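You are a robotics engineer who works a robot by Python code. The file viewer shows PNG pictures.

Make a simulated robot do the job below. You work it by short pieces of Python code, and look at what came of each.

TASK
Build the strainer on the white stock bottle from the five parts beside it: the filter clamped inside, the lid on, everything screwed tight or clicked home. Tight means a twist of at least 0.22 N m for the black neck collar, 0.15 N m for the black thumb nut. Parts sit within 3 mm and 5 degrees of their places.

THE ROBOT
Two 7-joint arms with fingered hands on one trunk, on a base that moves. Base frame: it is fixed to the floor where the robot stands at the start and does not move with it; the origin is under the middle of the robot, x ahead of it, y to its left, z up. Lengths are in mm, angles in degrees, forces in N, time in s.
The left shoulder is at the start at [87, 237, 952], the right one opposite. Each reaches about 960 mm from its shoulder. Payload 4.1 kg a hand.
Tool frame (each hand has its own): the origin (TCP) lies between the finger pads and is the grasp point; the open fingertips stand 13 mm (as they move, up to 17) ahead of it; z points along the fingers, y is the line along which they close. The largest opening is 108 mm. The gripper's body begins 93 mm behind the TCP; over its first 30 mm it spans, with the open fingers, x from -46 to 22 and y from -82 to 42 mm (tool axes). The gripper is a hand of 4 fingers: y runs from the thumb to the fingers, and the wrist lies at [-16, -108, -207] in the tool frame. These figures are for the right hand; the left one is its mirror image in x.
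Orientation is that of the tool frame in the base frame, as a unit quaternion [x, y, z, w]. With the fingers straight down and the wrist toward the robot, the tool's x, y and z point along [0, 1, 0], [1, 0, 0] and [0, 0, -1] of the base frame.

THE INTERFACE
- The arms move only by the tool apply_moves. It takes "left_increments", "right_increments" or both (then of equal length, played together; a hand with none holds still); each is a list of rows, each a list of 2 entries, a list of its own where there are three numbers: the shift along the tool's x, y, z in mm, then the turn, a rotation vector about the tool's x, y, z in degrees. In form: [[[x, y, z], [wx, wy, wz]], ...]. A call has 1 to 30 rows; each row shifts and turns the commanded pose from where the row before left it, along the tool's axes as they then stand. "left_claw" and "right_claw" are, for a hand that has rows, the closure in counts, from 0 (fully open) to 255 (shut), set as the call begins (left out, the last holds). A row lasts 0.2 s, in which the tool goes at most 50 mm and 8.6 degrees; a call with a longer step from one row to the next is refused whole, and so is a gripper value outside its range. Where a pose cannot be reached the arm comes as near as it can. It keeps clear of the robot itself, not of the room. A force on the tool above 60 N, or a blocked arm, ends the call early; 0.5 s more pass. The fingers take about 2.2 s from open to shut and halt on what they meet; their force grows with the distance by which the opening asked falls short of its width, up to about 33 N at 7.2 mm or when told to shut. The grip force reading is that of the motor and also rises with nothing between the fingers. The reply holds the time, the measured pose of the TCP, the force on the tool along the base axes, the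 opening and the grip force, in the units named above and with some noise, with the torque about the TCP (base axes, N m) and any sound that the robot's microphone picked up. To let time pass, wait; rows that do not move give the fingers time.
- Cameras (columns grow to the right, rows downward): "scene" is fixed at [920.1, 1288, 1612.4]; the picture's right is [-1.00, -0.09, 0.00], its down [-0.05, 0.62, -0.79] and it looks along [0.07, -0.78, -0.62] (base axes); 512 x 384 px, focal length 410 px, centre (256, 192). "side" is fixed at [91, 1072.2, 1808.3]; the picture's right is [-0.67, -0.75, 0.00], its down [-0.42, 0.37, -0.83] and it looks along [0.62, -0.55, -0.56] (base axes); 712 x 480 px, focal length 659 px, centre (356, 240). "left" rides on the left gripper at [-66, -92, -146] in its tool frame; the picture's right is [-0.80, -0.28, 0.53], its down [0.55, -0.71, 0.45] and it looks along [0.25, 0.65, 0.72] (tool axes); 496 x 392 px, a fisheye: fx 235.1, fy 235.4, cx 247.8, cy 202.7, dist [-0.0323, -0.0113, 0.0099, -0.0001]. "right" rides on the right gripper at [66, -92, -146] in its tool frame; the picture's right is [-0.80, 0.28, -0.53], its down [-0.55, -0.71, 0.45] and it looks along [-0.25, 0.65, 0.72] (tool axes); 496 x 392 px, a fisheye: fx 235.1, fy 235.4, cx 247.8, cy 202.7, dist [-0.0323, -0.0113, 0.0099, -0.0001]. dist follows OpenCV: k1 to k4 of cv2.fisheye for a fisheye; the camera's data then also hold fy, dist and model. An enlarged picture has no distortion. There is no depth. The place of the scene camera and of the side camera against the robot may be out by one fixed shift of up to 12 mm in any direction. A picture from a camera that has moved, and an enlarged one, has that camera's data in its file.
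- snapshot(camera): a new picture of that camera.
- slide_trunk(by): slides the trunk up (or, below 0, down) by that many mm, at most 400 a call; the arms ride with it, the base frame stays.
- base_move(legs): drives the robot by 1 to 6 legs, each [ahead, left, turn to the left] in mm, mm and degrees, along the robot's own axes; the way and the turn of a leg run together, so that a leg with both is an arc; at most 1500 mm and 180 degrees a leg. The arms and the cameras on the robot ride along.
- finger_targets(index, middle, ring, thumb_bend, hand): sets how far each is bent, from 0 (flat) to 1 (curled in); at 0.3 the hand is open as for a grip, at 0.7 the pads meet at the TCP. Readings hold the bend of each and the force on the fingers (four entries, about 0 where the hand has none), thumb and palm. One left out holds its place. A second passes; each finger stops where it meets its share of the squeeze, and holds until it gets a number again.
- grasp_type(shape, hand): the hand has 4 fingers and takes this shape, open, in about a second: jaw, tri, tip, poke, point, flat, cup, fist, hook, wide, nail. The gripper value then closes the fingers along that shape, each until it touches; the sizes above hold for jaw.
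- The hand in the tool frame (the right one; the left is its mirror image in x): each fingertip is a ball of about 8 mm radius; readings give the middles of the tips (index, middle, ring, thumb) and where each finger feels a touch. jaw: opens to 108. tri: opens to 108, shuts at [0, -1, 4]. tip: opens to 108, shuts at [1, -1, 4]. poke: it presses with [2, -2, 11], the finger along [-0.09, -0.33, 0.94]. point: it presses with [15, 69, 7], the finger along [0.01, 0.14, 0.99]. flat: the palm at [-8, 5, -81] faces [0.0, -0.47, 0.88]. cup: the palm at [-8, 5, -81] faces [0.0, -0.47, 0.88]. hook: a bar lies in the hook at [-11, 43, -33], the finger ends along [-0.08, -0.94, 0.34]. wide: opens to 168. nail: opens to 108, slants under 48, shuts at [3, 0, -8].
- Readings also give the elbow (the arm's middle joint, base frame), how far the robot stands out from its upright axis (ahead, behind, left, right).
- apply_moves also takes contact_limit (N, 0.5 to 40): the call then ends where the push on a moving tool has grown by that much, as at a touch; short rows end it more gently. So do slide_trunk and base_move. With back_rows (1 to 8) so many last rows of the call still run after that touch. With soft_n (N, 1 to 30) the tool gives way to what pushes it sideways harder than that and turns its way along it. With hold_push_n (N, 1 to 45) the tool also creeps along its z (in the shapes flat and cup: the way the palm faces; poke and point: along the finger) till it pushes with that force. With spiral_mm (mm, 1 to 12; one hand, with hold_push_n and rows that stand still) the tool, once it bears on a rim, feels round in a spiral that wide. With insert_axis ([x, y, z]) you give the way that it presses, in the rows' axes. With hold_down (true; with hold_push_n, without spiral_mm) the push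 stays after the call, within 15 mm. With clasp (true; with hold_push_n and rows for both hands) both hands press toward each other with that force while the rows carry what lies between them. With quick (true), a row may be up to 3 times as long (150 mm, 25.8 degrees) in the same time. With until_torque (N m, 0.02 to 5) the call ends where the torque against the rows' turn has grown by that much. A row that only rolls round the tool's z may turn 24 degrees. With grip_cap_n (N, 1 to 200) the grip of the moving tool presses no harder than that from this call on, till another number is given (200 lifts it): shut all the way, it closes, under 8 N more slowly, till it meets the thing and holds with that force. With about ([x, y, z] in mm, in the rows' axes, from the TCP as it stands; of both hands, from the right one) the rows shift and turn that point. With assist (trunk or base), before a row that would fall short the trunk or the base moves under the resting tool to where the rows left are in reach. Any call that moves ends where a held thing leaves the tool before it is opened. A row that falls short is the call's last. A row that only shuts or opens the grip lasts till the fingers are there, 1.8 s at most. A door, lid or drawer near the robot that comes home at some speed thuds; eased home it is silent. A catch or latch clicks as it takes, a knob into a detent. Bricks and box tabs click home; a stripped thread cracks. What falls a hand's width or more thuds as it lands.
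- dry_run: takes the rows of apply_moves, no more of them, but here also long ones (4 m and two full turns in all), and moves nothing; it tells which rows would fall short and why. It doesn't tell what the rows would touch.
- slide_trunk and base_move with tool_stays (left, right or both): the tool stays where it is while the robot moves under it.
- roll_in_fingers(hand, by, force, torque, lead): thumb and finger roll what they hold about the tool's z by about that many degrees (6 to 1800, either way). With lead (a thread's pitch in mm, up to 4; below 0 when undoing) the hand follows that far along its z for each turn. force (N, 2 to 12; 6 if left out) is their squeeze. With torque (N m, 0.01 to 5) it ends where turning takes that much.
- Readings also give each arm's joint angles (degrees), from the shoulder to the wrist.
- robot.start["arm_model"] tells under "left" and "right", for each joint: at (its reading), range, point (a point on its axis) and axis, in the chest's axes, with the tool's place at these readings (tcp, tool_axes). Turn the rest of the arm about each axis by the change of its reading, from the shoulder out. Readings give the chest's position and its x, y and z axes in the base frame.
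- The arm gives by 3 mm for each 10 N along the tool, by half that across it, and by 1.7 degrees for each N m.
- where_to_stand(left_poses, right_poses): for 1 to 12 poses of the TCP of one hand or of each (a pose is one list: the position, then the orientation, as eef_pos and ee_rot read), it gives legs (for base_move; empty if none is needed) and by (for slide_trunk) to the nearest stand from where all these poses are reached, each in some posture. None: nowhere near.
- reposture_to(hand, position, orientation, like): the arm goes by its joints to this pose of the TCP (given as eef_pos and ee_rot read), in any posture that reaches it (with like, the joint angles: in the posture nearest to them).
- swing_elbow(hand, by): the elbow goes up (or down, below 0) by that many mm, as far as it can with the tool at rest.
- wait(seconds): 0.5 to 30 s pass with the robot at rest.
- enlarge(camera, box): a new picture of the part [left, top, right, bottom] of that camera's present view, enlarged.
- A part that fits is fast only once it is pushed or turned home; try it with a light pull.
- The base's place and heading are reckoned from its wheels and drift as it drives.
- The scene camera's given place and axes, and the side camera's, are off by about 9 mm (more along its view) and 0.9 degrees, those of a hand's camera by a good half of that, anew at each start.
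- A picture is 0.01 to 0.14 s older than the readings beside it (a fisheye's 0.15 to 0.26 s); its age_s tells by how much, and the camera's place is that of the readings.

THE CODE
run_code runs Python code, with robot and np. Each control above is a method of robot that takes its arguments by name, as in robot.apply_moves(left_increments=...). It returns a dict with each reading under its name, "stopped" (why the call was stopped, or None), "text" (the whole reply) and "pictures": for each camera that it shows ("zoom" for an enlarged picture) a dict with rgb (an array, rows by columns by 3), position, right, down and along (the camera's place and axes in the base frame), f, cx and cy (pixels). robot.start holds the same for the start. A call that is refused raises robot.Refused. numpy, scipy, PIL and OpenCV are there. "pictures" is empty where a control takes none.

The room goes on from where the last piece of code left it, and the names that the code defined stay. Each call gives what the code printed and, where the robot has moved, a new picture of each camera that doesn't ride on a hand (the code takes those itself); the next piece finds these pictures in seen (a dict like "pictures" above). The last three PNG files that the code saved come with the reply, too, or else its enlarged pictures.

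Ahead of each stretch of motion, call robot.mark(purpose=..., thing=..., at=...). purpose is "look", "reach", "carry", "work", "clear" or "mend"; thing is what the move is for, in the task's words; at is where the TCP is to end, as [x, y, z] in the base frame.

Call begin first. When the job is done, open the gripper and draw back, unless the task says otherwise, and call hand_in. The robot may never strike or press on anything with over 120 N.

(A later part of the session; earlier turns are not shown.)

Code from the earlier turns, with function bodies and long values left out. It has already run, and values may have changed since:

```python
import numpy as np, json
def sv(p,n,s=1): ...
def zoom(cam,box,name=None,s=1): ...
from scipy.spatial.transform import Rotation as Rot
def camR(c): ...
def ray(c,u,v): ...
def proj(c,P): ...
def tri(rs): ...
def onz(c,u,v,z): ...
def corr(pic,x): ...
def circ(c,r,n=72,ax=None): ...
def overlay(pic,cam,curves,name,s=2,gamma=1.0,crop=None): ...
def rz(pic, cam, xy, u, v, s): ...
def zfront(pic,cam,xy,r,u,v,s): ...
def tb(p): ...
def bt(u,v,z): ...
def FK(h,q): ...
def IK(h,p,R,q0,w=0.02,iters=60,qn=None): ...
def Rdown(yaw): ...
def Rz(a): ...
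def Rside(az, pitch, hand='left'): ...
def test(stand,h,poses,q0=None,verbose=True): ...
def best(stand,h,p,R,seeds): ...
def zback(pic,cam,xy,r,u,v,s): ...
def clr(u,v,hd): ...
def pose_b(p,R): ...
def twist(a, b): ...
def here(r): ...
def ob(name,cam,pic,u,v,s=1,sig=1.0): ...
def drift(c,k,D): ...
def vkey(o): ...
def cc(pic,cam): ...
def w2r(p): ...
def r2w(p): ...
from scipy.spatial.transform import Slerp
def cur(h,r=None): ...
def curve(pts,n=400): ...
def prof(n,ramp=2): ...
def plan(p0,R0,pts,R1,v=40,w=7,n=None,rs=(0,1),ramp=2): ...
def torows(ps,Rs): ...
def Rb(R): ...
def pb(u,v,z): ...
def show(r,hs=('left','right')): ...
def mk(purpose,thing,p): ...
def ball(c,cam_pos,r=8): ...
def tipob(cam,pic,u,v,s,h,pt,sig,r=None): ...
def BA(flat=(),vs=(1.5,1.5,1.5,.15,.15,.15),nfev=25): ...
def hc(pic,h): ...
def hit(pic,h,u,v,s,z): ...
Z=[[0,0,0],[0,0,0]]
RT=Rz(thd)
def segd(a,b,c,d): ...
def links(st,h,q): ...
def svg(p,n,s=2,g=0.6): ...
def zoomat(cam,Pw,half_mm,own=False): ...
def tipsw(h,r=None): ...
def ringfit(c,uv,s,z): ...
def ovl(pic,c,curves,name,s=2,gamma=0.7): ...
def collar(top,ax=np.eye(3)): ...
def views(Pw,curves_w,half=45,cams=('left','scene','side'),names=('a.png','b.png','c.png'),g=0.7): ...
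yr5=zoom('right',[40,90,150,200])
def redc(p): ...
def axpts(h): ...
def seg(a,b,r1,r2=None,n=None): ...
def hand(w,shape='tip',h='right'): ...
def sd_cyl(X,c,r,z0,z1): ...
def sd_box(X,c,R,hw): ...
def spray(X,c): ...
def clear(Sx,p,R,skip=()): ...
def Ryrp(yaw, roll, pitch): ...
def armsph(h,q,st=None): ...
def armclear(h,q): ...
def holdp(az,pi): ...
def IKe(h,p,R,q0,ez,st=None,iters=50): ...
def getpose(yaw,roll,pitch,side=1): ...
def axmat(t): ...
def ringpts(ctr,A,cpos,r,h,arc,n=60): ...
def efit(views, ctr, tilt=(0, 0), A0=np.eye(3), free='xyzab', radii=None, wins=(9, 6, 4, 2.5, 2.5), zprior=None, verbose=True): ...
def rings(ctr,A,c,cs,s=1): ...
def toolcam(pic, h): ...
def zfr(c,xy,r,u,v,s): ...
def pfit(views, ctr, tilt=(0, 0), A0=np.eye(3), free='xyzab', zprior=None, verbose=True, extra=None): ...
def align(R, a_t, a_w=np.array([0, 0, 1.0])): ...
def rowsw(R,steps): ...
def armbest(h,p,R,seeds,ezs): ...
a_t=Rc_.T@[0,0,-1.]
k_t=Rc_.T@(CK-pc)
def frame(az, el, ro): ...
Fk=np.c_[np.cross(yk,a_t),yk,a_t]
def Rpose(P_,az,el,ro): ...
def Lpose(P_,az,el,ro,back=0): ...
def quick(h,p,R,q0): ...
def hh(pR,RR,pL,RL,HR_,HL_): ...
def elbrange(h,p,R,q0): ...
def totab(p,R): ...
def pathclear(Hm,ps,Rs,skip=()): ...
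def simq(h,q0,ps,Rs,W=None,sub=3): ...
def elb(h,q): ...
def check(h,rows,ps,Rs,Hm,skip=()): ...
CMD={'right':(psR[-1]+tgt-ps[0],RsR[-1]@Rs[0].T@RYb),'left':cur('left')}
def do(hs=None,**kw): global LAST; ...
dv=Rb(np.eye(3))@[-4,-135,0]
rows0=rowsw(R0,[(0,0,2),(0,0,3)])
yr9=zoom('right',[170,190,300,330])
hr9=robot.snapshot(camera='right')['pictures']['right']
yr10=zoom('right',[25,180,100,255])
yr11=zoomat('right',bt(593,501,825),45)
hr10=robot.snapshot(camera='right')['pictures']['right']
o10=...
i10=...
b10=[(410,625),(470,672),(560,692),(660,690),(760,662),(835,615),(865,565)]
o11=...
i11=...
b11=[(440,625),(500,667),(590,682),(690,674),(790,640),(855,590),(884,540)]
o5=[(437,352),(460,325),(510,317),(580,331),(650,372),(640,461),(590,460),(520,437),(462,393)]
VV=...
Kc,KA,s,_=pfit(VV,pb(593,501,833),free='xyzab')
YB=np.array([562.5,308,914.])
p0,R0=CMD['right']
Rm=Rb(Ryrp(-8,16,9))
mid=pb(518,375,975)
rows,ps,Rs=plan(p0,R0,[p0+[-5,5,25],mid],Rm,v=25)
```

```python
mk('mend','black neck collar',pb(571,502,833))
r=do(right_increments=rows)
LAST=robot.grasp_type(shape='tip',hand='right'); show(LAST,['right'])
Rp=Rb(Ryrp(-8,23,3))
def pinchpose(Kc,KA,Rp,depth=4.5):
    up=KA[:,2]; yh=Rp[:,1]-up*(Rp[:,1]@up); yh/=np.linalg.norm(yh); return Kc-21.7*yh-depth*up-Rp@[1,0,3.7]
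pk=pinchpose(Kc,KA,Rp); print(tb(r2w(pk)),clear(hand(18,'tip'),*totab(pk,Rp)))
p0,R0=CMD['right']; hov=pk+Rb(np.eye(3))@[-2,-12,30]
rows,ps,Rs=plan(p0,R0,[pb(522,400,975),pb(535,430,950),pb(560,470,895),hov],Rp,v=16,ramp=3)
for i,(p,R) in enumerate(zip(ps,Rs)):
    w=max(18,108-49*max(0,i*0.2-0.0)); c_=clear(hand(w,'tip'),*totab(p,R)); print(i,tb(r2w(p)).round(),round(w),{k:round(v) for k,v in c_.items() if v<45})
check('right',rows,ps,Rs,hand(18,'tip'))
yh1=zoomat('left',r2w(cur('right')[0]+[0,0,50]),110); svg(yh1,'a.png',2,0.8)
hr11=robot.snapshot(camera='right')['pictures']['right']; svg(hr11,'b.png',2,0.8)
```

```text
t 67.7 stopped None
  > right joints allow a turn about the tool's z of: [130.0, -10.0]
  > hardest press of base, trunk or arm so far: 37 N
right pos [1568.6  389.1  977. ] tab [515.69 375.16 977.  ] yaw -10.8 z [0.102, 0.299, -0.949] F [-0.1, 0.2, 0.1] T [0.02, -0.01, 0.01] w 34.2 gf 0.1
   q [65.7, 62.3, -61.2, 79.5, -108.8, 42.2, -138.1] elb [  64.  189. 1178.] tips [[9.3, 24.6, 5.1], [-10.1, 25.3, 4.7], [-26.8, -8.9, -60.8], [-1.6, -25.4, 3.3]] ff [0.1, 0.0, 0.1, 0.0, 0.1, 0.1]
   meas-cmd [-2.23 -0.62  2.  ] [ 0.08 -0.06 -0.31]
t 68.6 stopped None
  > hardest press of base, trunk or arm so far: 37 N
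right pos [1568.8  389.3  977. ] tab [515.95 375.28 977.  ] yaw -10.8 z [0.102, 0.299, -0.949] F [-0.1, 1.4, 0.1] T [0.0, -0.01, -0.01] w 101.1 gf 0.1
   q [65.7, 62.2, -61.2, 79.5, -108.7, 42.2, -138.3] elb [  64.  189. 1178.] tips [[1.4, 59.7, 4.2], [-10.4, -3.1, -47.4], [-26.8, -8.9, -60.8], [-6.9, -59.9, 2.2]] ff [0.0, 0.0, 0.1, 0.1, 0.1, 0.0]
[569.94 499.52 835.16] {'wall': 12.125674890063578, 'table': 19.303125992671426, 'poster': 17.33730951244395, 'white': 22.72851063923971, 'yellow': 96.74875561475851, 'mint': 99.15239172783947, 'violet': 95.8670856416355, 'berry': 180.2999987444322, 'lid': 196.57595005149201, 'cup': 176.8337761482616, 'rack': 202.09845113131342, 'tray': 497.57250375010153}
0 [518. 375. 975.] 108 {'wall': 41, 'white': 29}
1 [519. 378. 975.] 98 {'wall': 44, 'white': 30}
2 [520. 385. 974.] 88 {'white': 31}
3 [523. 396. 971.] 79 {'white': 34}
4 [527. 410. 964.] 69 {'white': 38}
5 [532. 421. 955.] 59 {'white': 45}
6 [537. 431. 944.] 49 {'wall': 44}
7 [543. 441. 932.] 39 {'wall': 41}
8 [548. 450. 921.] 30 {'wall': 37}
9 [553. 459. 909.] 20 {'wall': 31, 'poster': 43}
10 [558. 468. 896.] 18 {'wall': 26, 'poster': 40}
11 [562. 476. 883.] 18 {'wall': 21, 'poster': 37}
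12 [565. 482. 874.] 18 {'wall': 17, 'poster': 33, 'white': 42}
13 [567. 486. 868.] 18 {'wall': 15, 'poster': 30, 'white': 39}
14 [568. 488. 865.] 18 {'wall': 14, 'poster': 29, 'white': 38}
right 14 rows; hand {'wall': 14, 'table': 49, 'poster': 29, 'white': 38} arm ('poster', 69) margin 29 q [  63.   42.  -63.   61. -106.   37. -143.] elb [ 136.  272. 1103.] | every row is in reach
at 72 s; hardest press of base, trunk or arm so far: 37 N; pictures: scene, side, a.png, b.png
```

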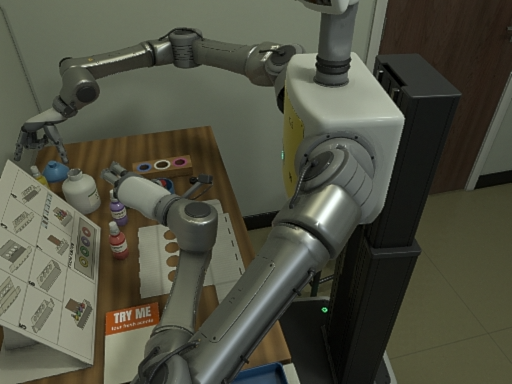

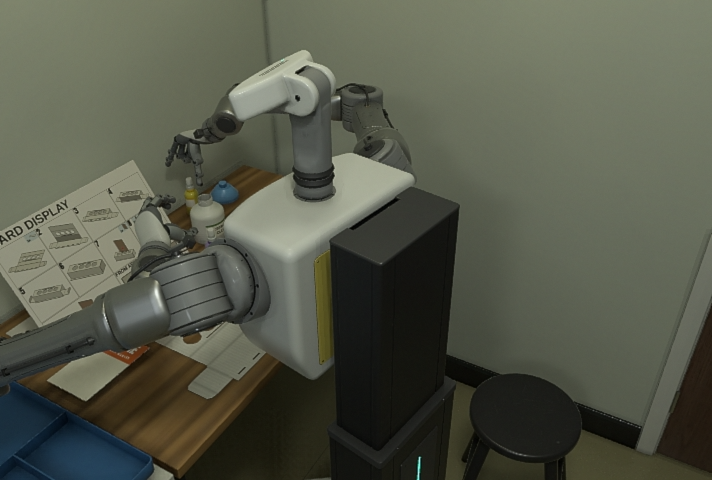

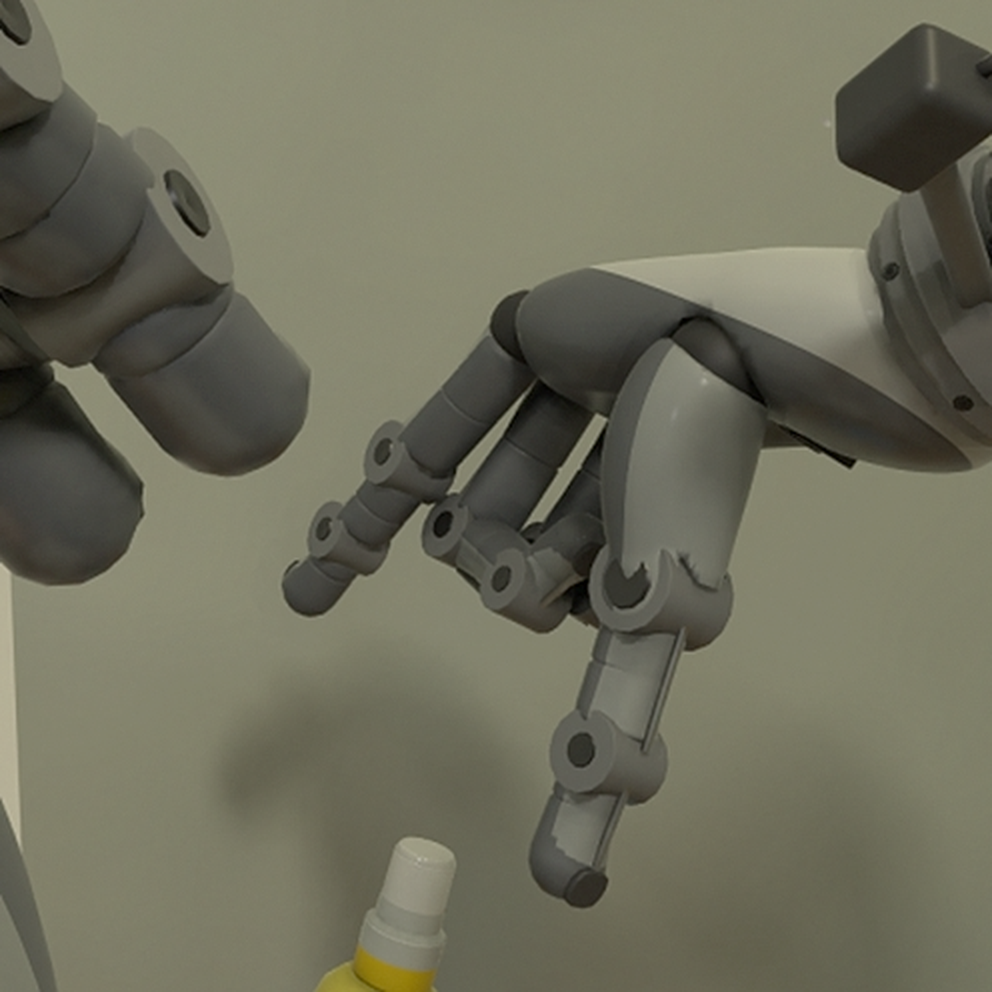

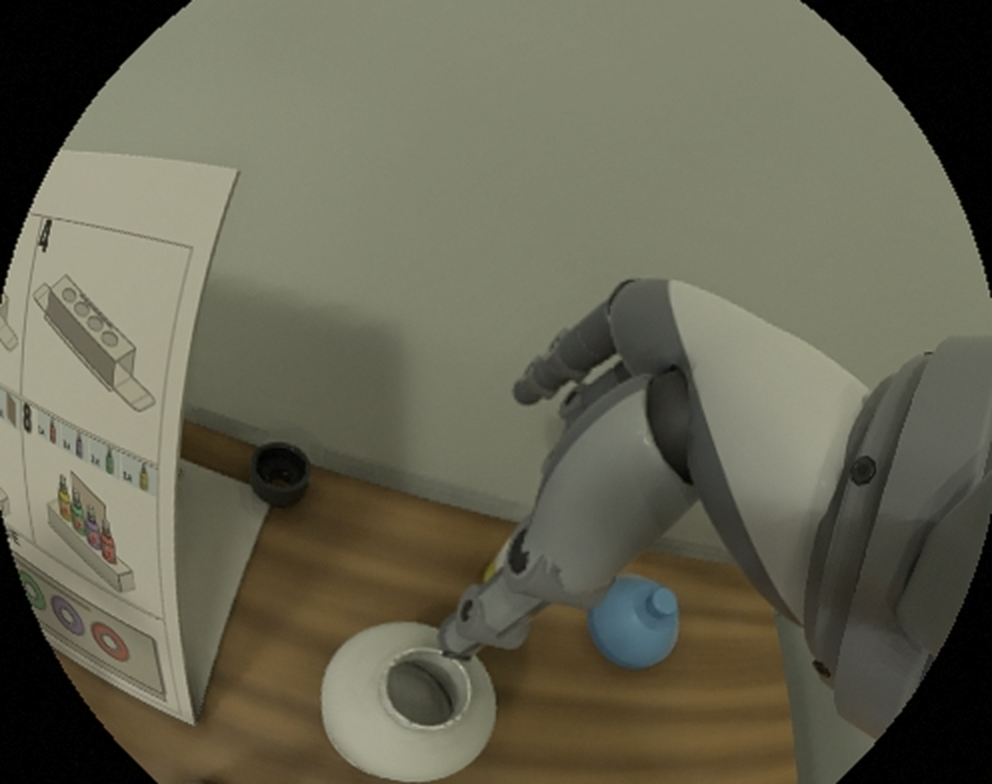

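```python
r=do(right_increments=rows,right_claw=212,grip_cap_n=200)
yr12=zoom('right',[175,185,305,315]); c=hc(yr12,'right')
ovl(yr12,c,[circ(Kc,23.6,90,KA),circ(Kc,19.8,90,KA),circ(Kc-17.5*KA[:,2],23.4,90,KA)],'a.png',2.2,0.55)
hr12=robot.snapshot(camera='right')['pictures']['right']; svg(hr12,'b.png',2,0.7)
print(clear(hand(18,'tip'),*totab(*cur('right'))),armclear('right',r['right_joint angles']))
```

```text
t 76.8 stopped None
  > right joints allow a turn about the tool's z of: [90.0, -10.0]
  > hardest press of base, trunk or arm so far: 37 N
right pos [1579.7  512.3  863.2] tab [567.31 487.58 863.2 ] yaw -9.4 z [-0.027, 0.385, -0.923] F [-0.4, -0.5, 0.0] T [0.03, 0.02, 0.01] w 18.6 gf 0.1
   q [63.5, 42.2, -63.2, 60.7, -106.2, 36.9, -142.5] elb [ 135.  275. 1106.] tips [[0.3, 15.6, 3.8], [-8.7, -4.3, -50.5], [-26.8, -7.5, -60.0], [-0.4, -17.0, 2.6]] ff [0.0, 0.1, 0.0, 0.0, 0.1, 0.0]
   meas-cmd [-0.61 -0.15 -1.96] [-0.51  0.16 -0.27]
{'wall': 14.433754018015975, 'table': 47.41931390958621, 'poster': 27.26793745602778, 'white': 37.61659156611738, 'yellow': 91.49452996953329, 'mint': 118.22118468852216, 'violet': 119.41637086925911, 'berry': 197.43495591986084, 'lid': 200.36225618317545, 'cup': 194.92370803751572, 'rack': 218.43182004109883, 'tray': 516.1505003376411} ('poster', 68)
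at 77 s; hardest press of base, trunk or arm so far: 37 N; pictures: scene, side, a.png, b.png
```

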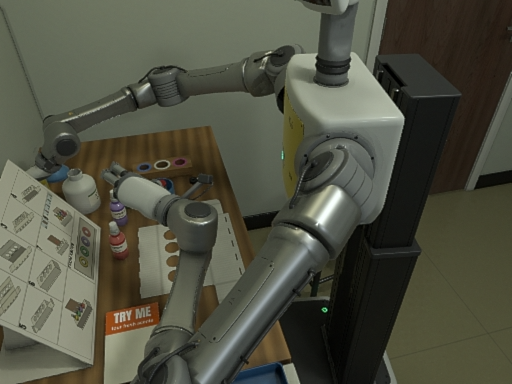

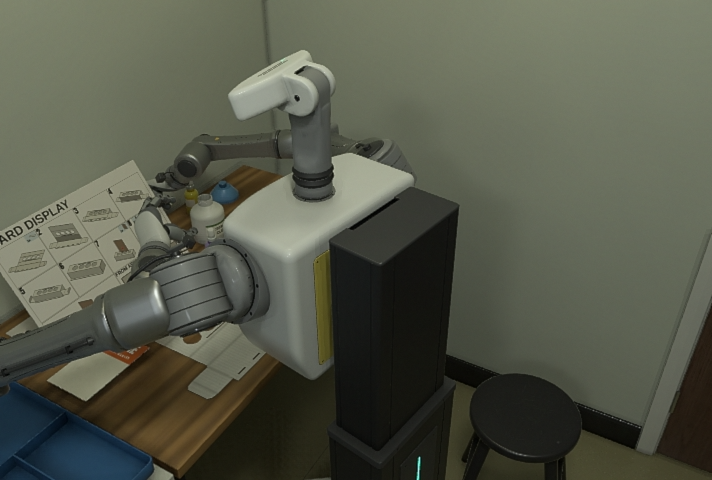

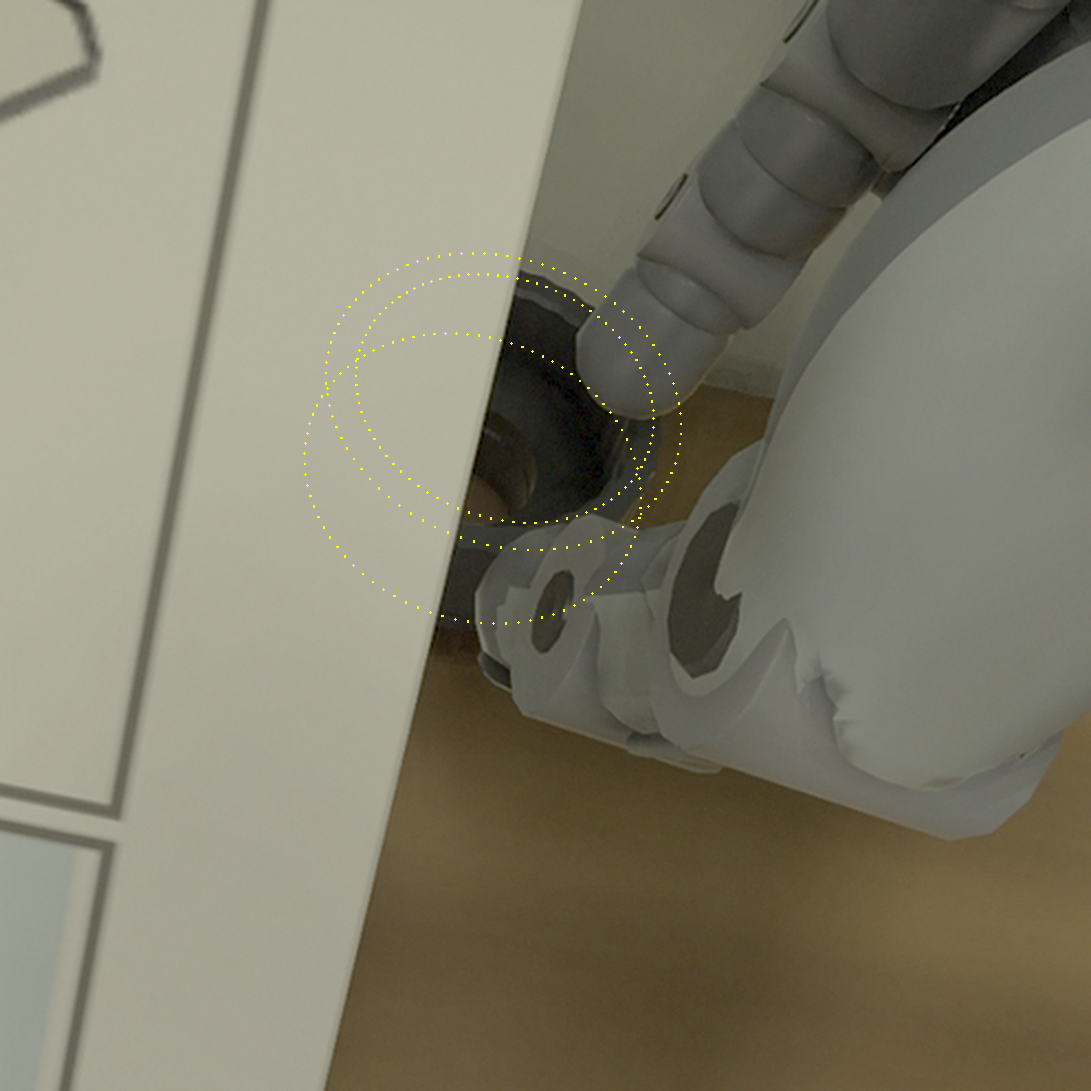

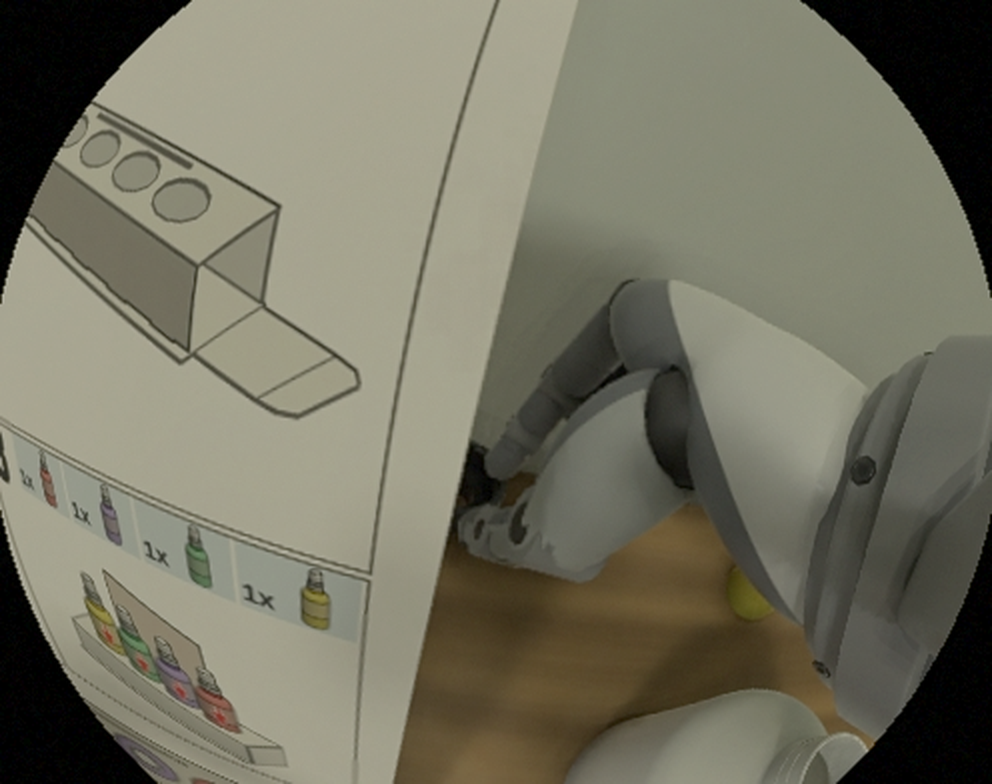

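```python
o12=[(520,271),(560,282),(595,305),(660,430),(655,475),(635,510),(457,545)]; i12=[(517,288),(560,303),(628,430),(615,485),(575,513),(500,523),(462,520)]; b12=[(440,625),(470,629)]
V12=(hc(yr12,'right'),2.2,[(23.6,0,o12),(19.8,0,i12),(23.4,-17.5,b12)])
K2,A2,s,_=pfit(VV[:2]+[V12]*4,Kc,tilt=(2,6),free='xyzab'); print(tb(r2w(K2)),(RT.T@A2[:,2]).round(3).tolist())
K3,A3,s,_=pfit([V12],K2,A0=KA,free='xyz',zprior=(834,1)); print(tb(r2w(K3)))
ovl(yr12,hc(yr12,'right'),[circ(K3,23.6,90,KA),circ(K3,19.8,90,KA),circ(K3-17.5*KA[:,2],23.4,90,KA)],'a.png',2.2,0.55)
pk=pinchpose(K3,KA,Rp); print(tb(r2w(pk)),clear(hand(18,'tip'),*totab(pk,Rp)))
```

```text
fit [1600.04  532.64  831.39    3.47    6.42    1.      0.  ] rms mm 0.69
[593.28 499.96 831.39] [0.086, -0.094, 0.992]
fit [1598.23  532.53  833.59    0.      0.      1.      0.  ] rms mm 0.35
[591.53 500.46 833.59]
[569.26 501.73 834.32] {'wall': 12.802283402612375, 'table': 18.46494260434565, 'poster': 15.138819659810657, 'white': 23.133297324221473, 'yellow': 98.45336859238654, 'mint': 98.22291058416579, 'violet': 94.02344668873022, 'berry': 178.41164318464018, 'lid': 198.16799552721716, 'cup': 175.64998738634276, 'rack': 202.116444790338, 'tray': 495.21148976374445}
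at 77 s; hardest press of base, trunk or arm so far: 37 N; pictures: a.png
```

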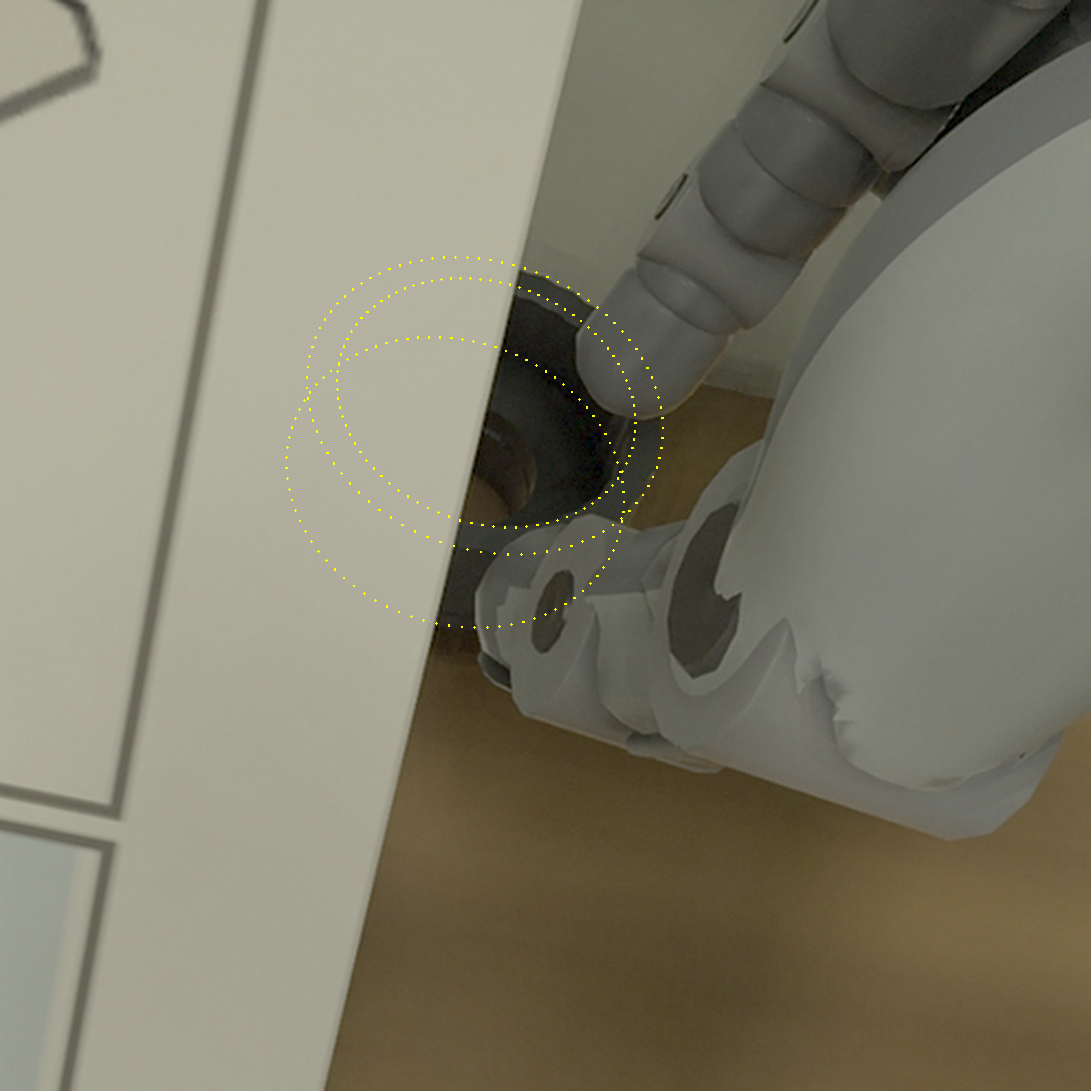

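```python
K4=pb(592,500.3,833.2); pk=pinchpose(K4,KA,Rp,5.0)-Rp@[-0.7,0,0]
p0,R0=CMD['right']; off=cur('right')[0]-p0; tgt=pk-0.6*off
rows,ps,Rs=plan(p0,R0,[tgt+[0,-2,16],tgt],Rp,v=5); check('right',rows,ps,Rs,hand(18,'tip'))
r=do(right_increments=rows,contact_limit=3); print(pk)
yr13=zoom('right',[175,185,305,315]); c=hc(yr13,'right')
ovl(yr13,c,[circ(K4,23.6,90,KA),circ(K4,19.8,90,KA)],'a.png',2.2,0.55)
```

```text
right 10 rows; hand {'wall': 12, 'table': 19, 'poster': 15, 'white': 24} arm ('white', 46) margin 28 q [  62.   39.  -64.   58. -107.   34. -143.] elb [ 142.  289. 1086.] | every row is in reach
t 79.2 stopped None
  > right joints allow a turn about the tool's z of: [90.0, -10.0]
  > hardest press of base, trunk or arm so far: 37 N
right pos [1578.9  526.3  835.8] tab [571.24 501.04 835.8 ] yaw -9.5 z [-0.026, 0.383, -0.923] F [0.3, -0.4, -0.7] T [-0.02, 0.02, -0.02] w 18.6 gf 0.0
   q [62.4, 39.2, -64.2, 58.1, -108.0, 34.5, -141.9] elb [ 143.  291. 1090.] tips [[0.3, 15.6, 3.8], [-8.7, -4.3, -50.5], [-26.8, -7.5, -60.0], [-0.4, -17.0, 2.6]] ff [0.1, 0.1, 0.0, 0.1, 0.0, 0.0]
   meas-cmd [ 1.42 -0.75  0.91] [-0.59  0.09 -0.37]
[1577.12  526.95  833.71]
at 79 s; hardest press of base, trunk or arm so far: 37 N; pictures: scene, side, a.png
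```

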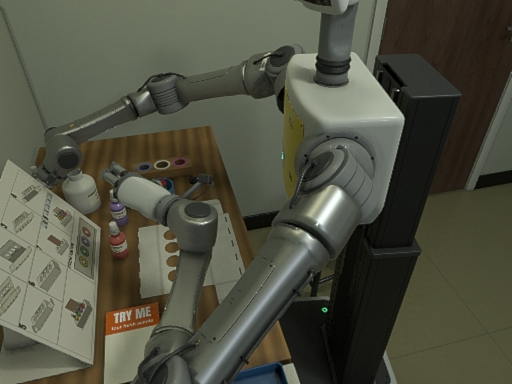

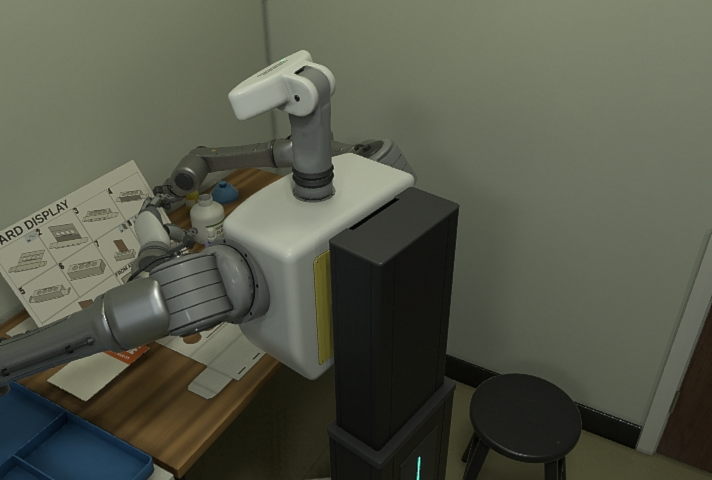

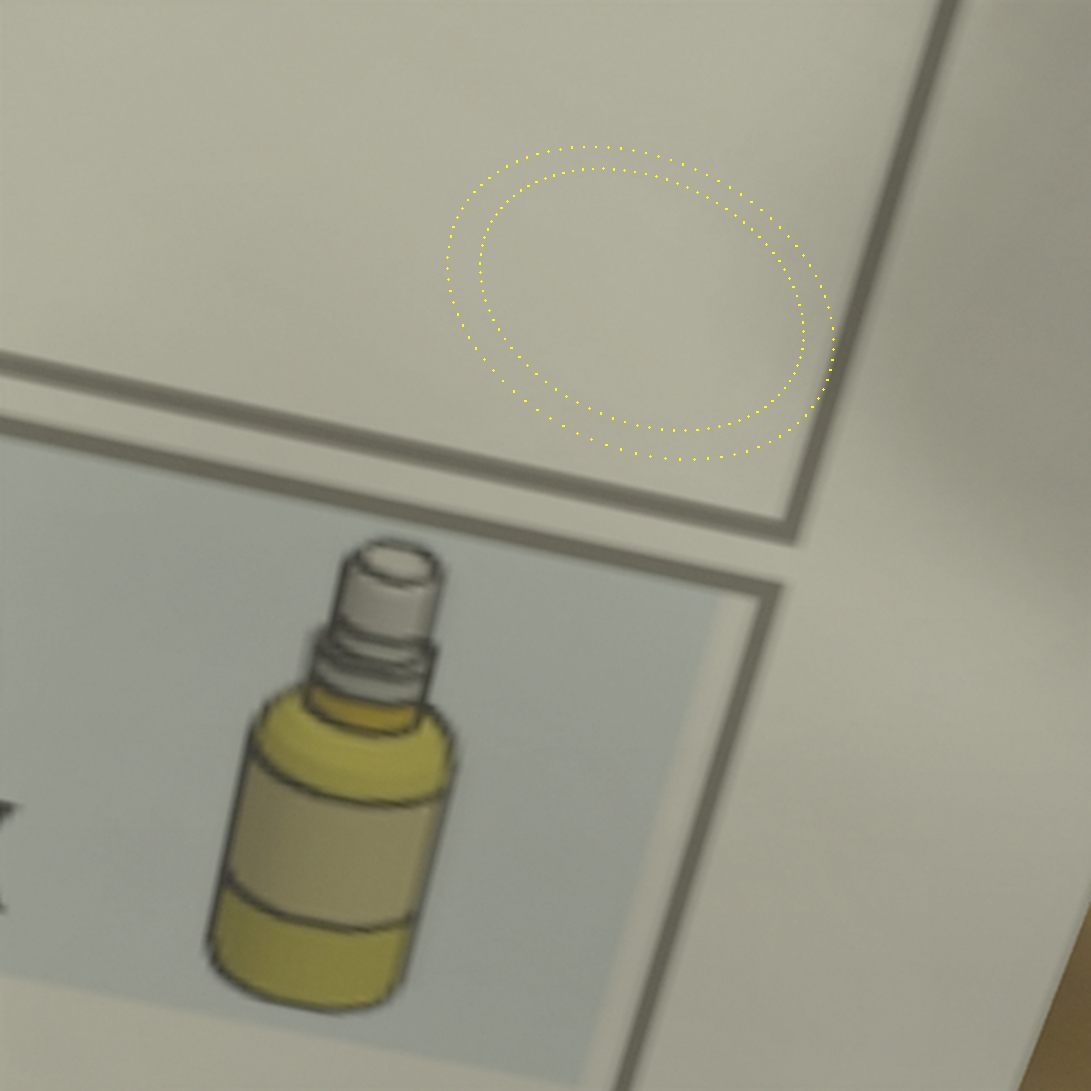

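```python
p0,R0=CMD['right']
r=do(right_increments=rowsw(R0,[(-0.8,0.3,-1.2),(-0.4,0.1,-1.1)]),contact_limit=3); print(pk)
r=do(right_increments=[Z]*4,right_claw=255,grip_cap_n=6)
```

```text
t 80.0 stopped None
  > right joints allow a turn about the tool's z of: [90.0, -10.0]
  > hardest press of base, trunk or arm so far: 37 N
right pos [1577.2  527.1  833. ] tab [569.9  502.36 833.  ] yaw -9.4 z [-0.026, 0.386, -0.922] F [0.2, 0.1, 0.5] T [-0.01, 0.01, -0.01] w 18.6 gf 0.1
   q [62.3, 39.1, -64.3, 58.2, -108.4, 34.4, -141.4] elb [ 142.  290. 1088.] tips [[0.3, 15.6, 3.8], [-8.7, -4.3, -50.5], [-26.8, -7.5, -60.0], [-0.4, -17.0, 2.6]] ff [0.0, 0.1, 0.0, 0.0, 0.0, 0.0]
   meas-cmd [ 0.92 -0.35  0.41] [-0.42  0.09 -0.28]
[1577.12  526.95  833.71]
t 82.3 stopped None
  > right joints allow a turn about the tool's z of: [90.0, -10.0]
  > hardest press of base, trunk or arm so far: 37 N
right pos [1577.3  526.9  833.1] tab [569.93 502.14 833.1 ] yaw -9.4 z [-0.026, 0.386, -0.922] F [-0.9, 0.2, 0.3] T [0.0, -0.03, 0.01] w 0.9 gf 6.2
   q [62.3, 39.1, -64.3, 58.2, -108.3, 34.4, -141.4] elb [ 142.  290. 1088.] tips [[1.4, 6.2, 4.3], [-9.3, -3.6, -60.8], [-26.6, -6.4, -68.5], [1.0, -9.1, 2.4]] ff [5.7, 0.0, 0.1, 0.0, 5.5, 0.0]
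   meas-cmd [ 1.02 -0.55  0.51] [-0.42  0.09 -0.28]
at 82 s; hardest press of base, trunk or arm so far: 37 N; pictures: scene, side
```

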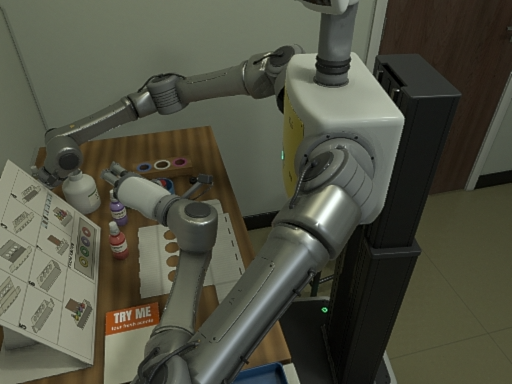

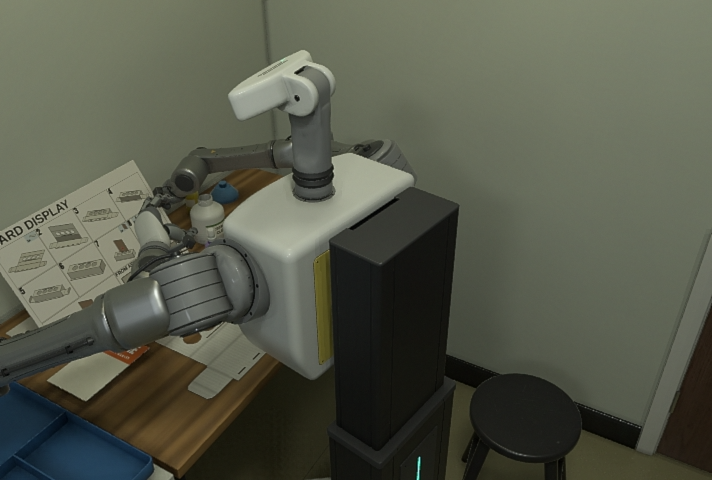

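```python
p0,R0=CMD['right']; tgt=p0+Rb(np.eye(3))@[-2,-28,19]
rows,ps,Rs=plan(p0,R0,[p0+[0,0,9],tgt],R0,v=8); check('right',rows,ps,Rs,hand(4,'tip'))
r=do(right_increments=rows)
yr14=zoom('right',[185,185,305,305]); svg(yr14,'a.png',2.2,0.55)
```

```text
right 7 rows; hand {'wall': 13, 'table': 17, 'poster': 14, 'white': 22} arm ('white', 46) margin 25 q [  62.   42.  -63.   59. -104.   35. -147.] elb [ 133.  273. 1094.] | every row is in reach
t 84.1 stopped None
  > right joints allow a turn about the tool's z of: [90.0, -10.0]
  > hardest press of base, trunk or arm so far: 37 N
right pos [1583.3  499.3  851.1] tab [566.36 474.12 851.1 ] yaw -9.4 z [-0.026, 0.386, -0.922] F [-0.1, 0.0, -0.1] T [0.05, -0.02, 0.0] w 0.9 gf 5.9
   q [62.1, 42.2, -63.1, 59.1, -104.5, 35.4, -145.5] elb [ 133.  272. 1099.] tips [[1.4, 6.2, 4.3], [-9.5, -2.8, -64.1], [-27.0, -5.5, -70.2], [1.0, -9.1, 2.4]] ff [5.6, 0.0, 0.1, 0.0, 5.6, 0.0]
   meas-cmd [-0.45 -1.09 -0.49] [-0.42  0.09 -0.28]
at 84 s; hardest press of base, trunk or arm so far: 37 N; pictures: scene, side, a.png
```

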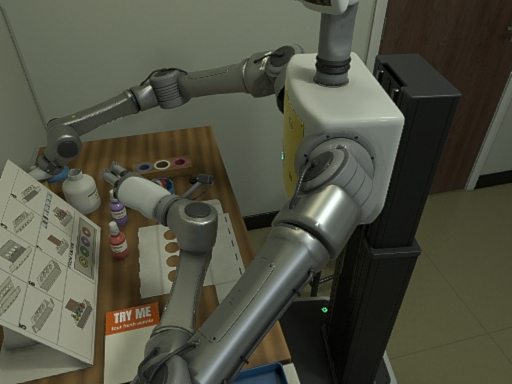

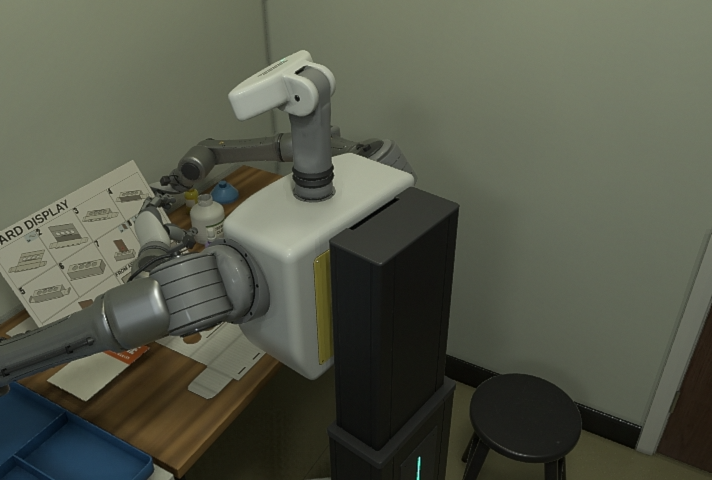

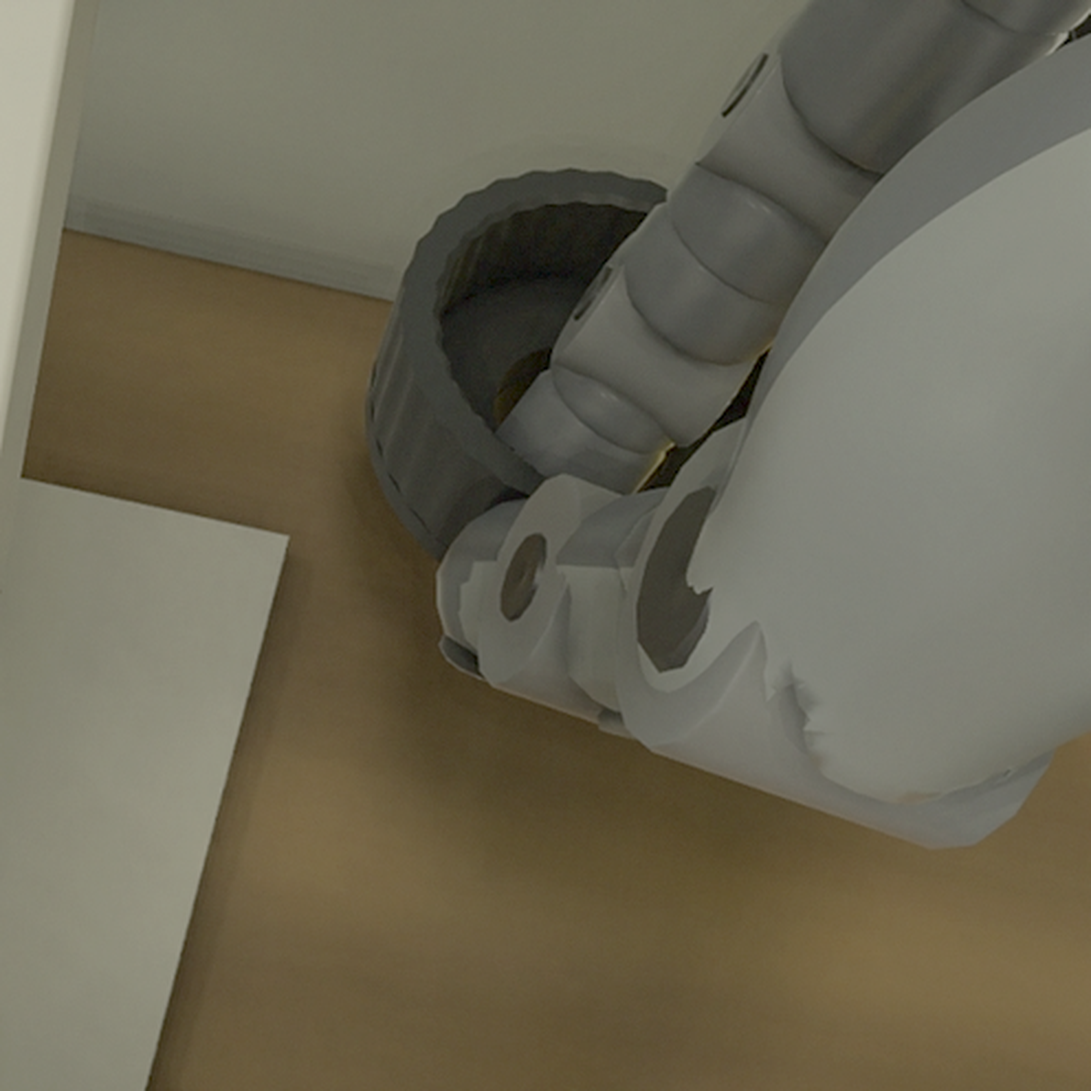

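```python
c=toolcam(yr14,'right'); p,R=cur('right')
o14=[(667,190),(610,173),(550,170),(490,187),(440,215),(408,265),(398,310),(408,370),(445,435),(490,475),(525,492)]
i14=[(645,212),(590,203),(530,207),(470,235),(443,280),(440,330),(455,380),(495,428)]; b14=[(365,410),(372,460),(400,520),(440,560)]
kt,At,s,_=pfit([(c,2.2,[(23.6,0,o14),(19.4,0,i14),(23.4,-17.5,b14)])],[3,20,0],A0=R.T@KA,free='xyzab'); print(kt,At[:,2].round(3).tolist(),(RT.T@R@At[:,2]).round(3).tolist())
ovl(yr14,c,[circ(kt,23.6,90,At),circ(kt,19.4,90,At),circ(kt-17.5*At[:,2],23.4,90,At)],'a.png',2.2,0.55)
def setgrip(kt,At):
    global a_t,k_t,Fk,HRK
    a_t=-At[:,2]; k_t=kt; yk=k_t-np.array([1,-1.5,3.5]); yk=yk-a_t*(yk@a_t); yk/=np.linalg.norm(yk); Fk=np.c_[np.cross(yk,a_t),yk,a_t]
    HRK=np.vstack([hand(4,'tip'),np.r_[kt+a_t*9,25],np.r_[kt+a_t*20,18]])
setgrip(kt,At)
def multiplan(p0,R0,pts,Rlist,fr,v=35,w=7,ramp=2):
    c,s=curve([p0]+list(pts)); sl=Slerp(fr,Rot.from_matrix([R0]+Rlist))
    for N_ in range(2,70):
        f=prof(N_,ramp); ps=np.array([[np.interp(x*s[-1],s,c[:,j]) for j in range(3)] for x in f]); Rs=sl(np.clip(f,0,1)).as_matrix(); rows=torows(ps,Rs)
        if max(np.linalg.norm(r_[0]) for r_ in rows)<=v and max(np.linalg.norm(r_[1]) for r_ in rows)<=w: break
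    return rows,ps,Rs
p0,R0=CMD['right']
for PH,AZ,EL,RO in [((290,500,1020),100,22,-60),((290,500,1020),105,22,-70),((290,500,1030),100,15,-75)]:
    pR,RR=Rpose(PH,AZ,EL,RO); print(pR,np.degrees(np.linalg.norm(Rot.from_matrix(R0.T@Rb(RR)).as_rotvec())))
    rows,ps,Rs=multiplan(p0,R0,[pb(560,445,900),pb(545,400,990),pb(450,350,1040),pb(330,380,1045),pb(*pR)],[R0,Rb(RR),Rb(RR)],[0,0.3,0.97,1],v=30,w=8)
    qs=check('right',rows,ps,Rs,HRK); print(qs[::2].round().astype(int))
```

```text
fit [ 1.56 18.68 -0.88 -0.15 -1.76  1.    0.  ] rms mm 0.18
[ 1.56 18.68 -0.88] [0.332, 0.117, -0.936] [0.062, -0.065, 0.996]
[ 279.63  495.85 1035.08] 111.16279340608892
right 23 rows; hand {'wall': 15, 'table': 13, 'poster': 29, 'white': 23, 'mint': 40, 'cup': 47} arm ('rack', 63) margin 21 q [  14.   65.  -35.  111.  -32.   35. -116.] elb [-137.  154. 1031.] | every row is in reach
[[  62   43  -63   59 -103   36 -147]
 [  63   46  -62   62 -101   38 -148]
 [  64   51  -60   65  -99   41 -149]
 [  65   56  -59   69  -96   44 -149]
 [  63   59  -54   68  -83   50 -151]
 [  58   63  -50   69  -71   56 -148]
 [  51   67  -46   73  -61   59 -143]
 [  42   70  -42   81  -51   58 -136]
 [  32   71  -38   89  -42   53 -129]
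 [  23   70  -35   99  -36   47 -123]
 [  16   66  -34  108  -31   38 -117]
 [  14   65  -35  111  -32   35 -116]]
[ 282.84  495.07 1036.63] 112.2636137512703
right 24 rows; hand {'wall': 15, 'table': 13, 'poster': 29, 'white': 23, 'mint': 43, 'cup': 53} arm ('white', 66) margin 21 q [  24.   68.  -41.  105.  -32.   46. -107.] elb [-102.  145. 1064.] | every row is in reach
[[  62   43  -63   59 -103   36 -147]
 [  63   46  -62   62 -101   38 -148]
 [  64   50  -60   65  -99   41 -149]
 [  65   55  -59   69  -96   44 -149]
 [  64   58  -56   68  -86   51 -151]
 [  62   61  -52   67  -75   58 -148]
 [  57   65  -49   69  -65   64 -143]
 [  51   68  -47   74  -56   66 -135]
 [  43   71  -44   81  -48   65 -127]
 [  35   72  -42   89  -40   60 -119]
 [  28   70  -41   98  -34   54 -111]
 [  24   69  -41  104  -31   47 -107]]
[ 283.56  497.82 1047.49] 109.11214275208046
right 23 rows; hand {'wall': 15, 'table': 13, 'poster': 29, 'white': 23} arm ('white', 66) margin 23 q [ 29.  75. -44. 110. -38.  41. -95.] elb [-100.  131. 1111.] | every row is in reach
[[  62   43  -63   59 -103   36 -147]
 [  63   46  -62   62 -101   38 -148]
 [  64   51  -60   65  -99   41 -149]
 [  65   56  -59   69  -96   44 -149]
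 [  64   59  -55   68  -85   52 -148]
 [  61   63  -53   69  -75   58 -143]
 [  56   68  -50   73  -66   62 -135]
 [  49   72  -48   80  -57   63 -126]
 [  42   75  -46   89  -49   59 -116]
 [  35   76  -44   98  -43   53 -107]
 [  29   75  -44  107  -37   44  -98]
 [  29   75  -44  110  -38   41  -95]]
at 84 s; hardest press of base, trunk or arm so far: 37 N; pictures: scene, side, a.png
```

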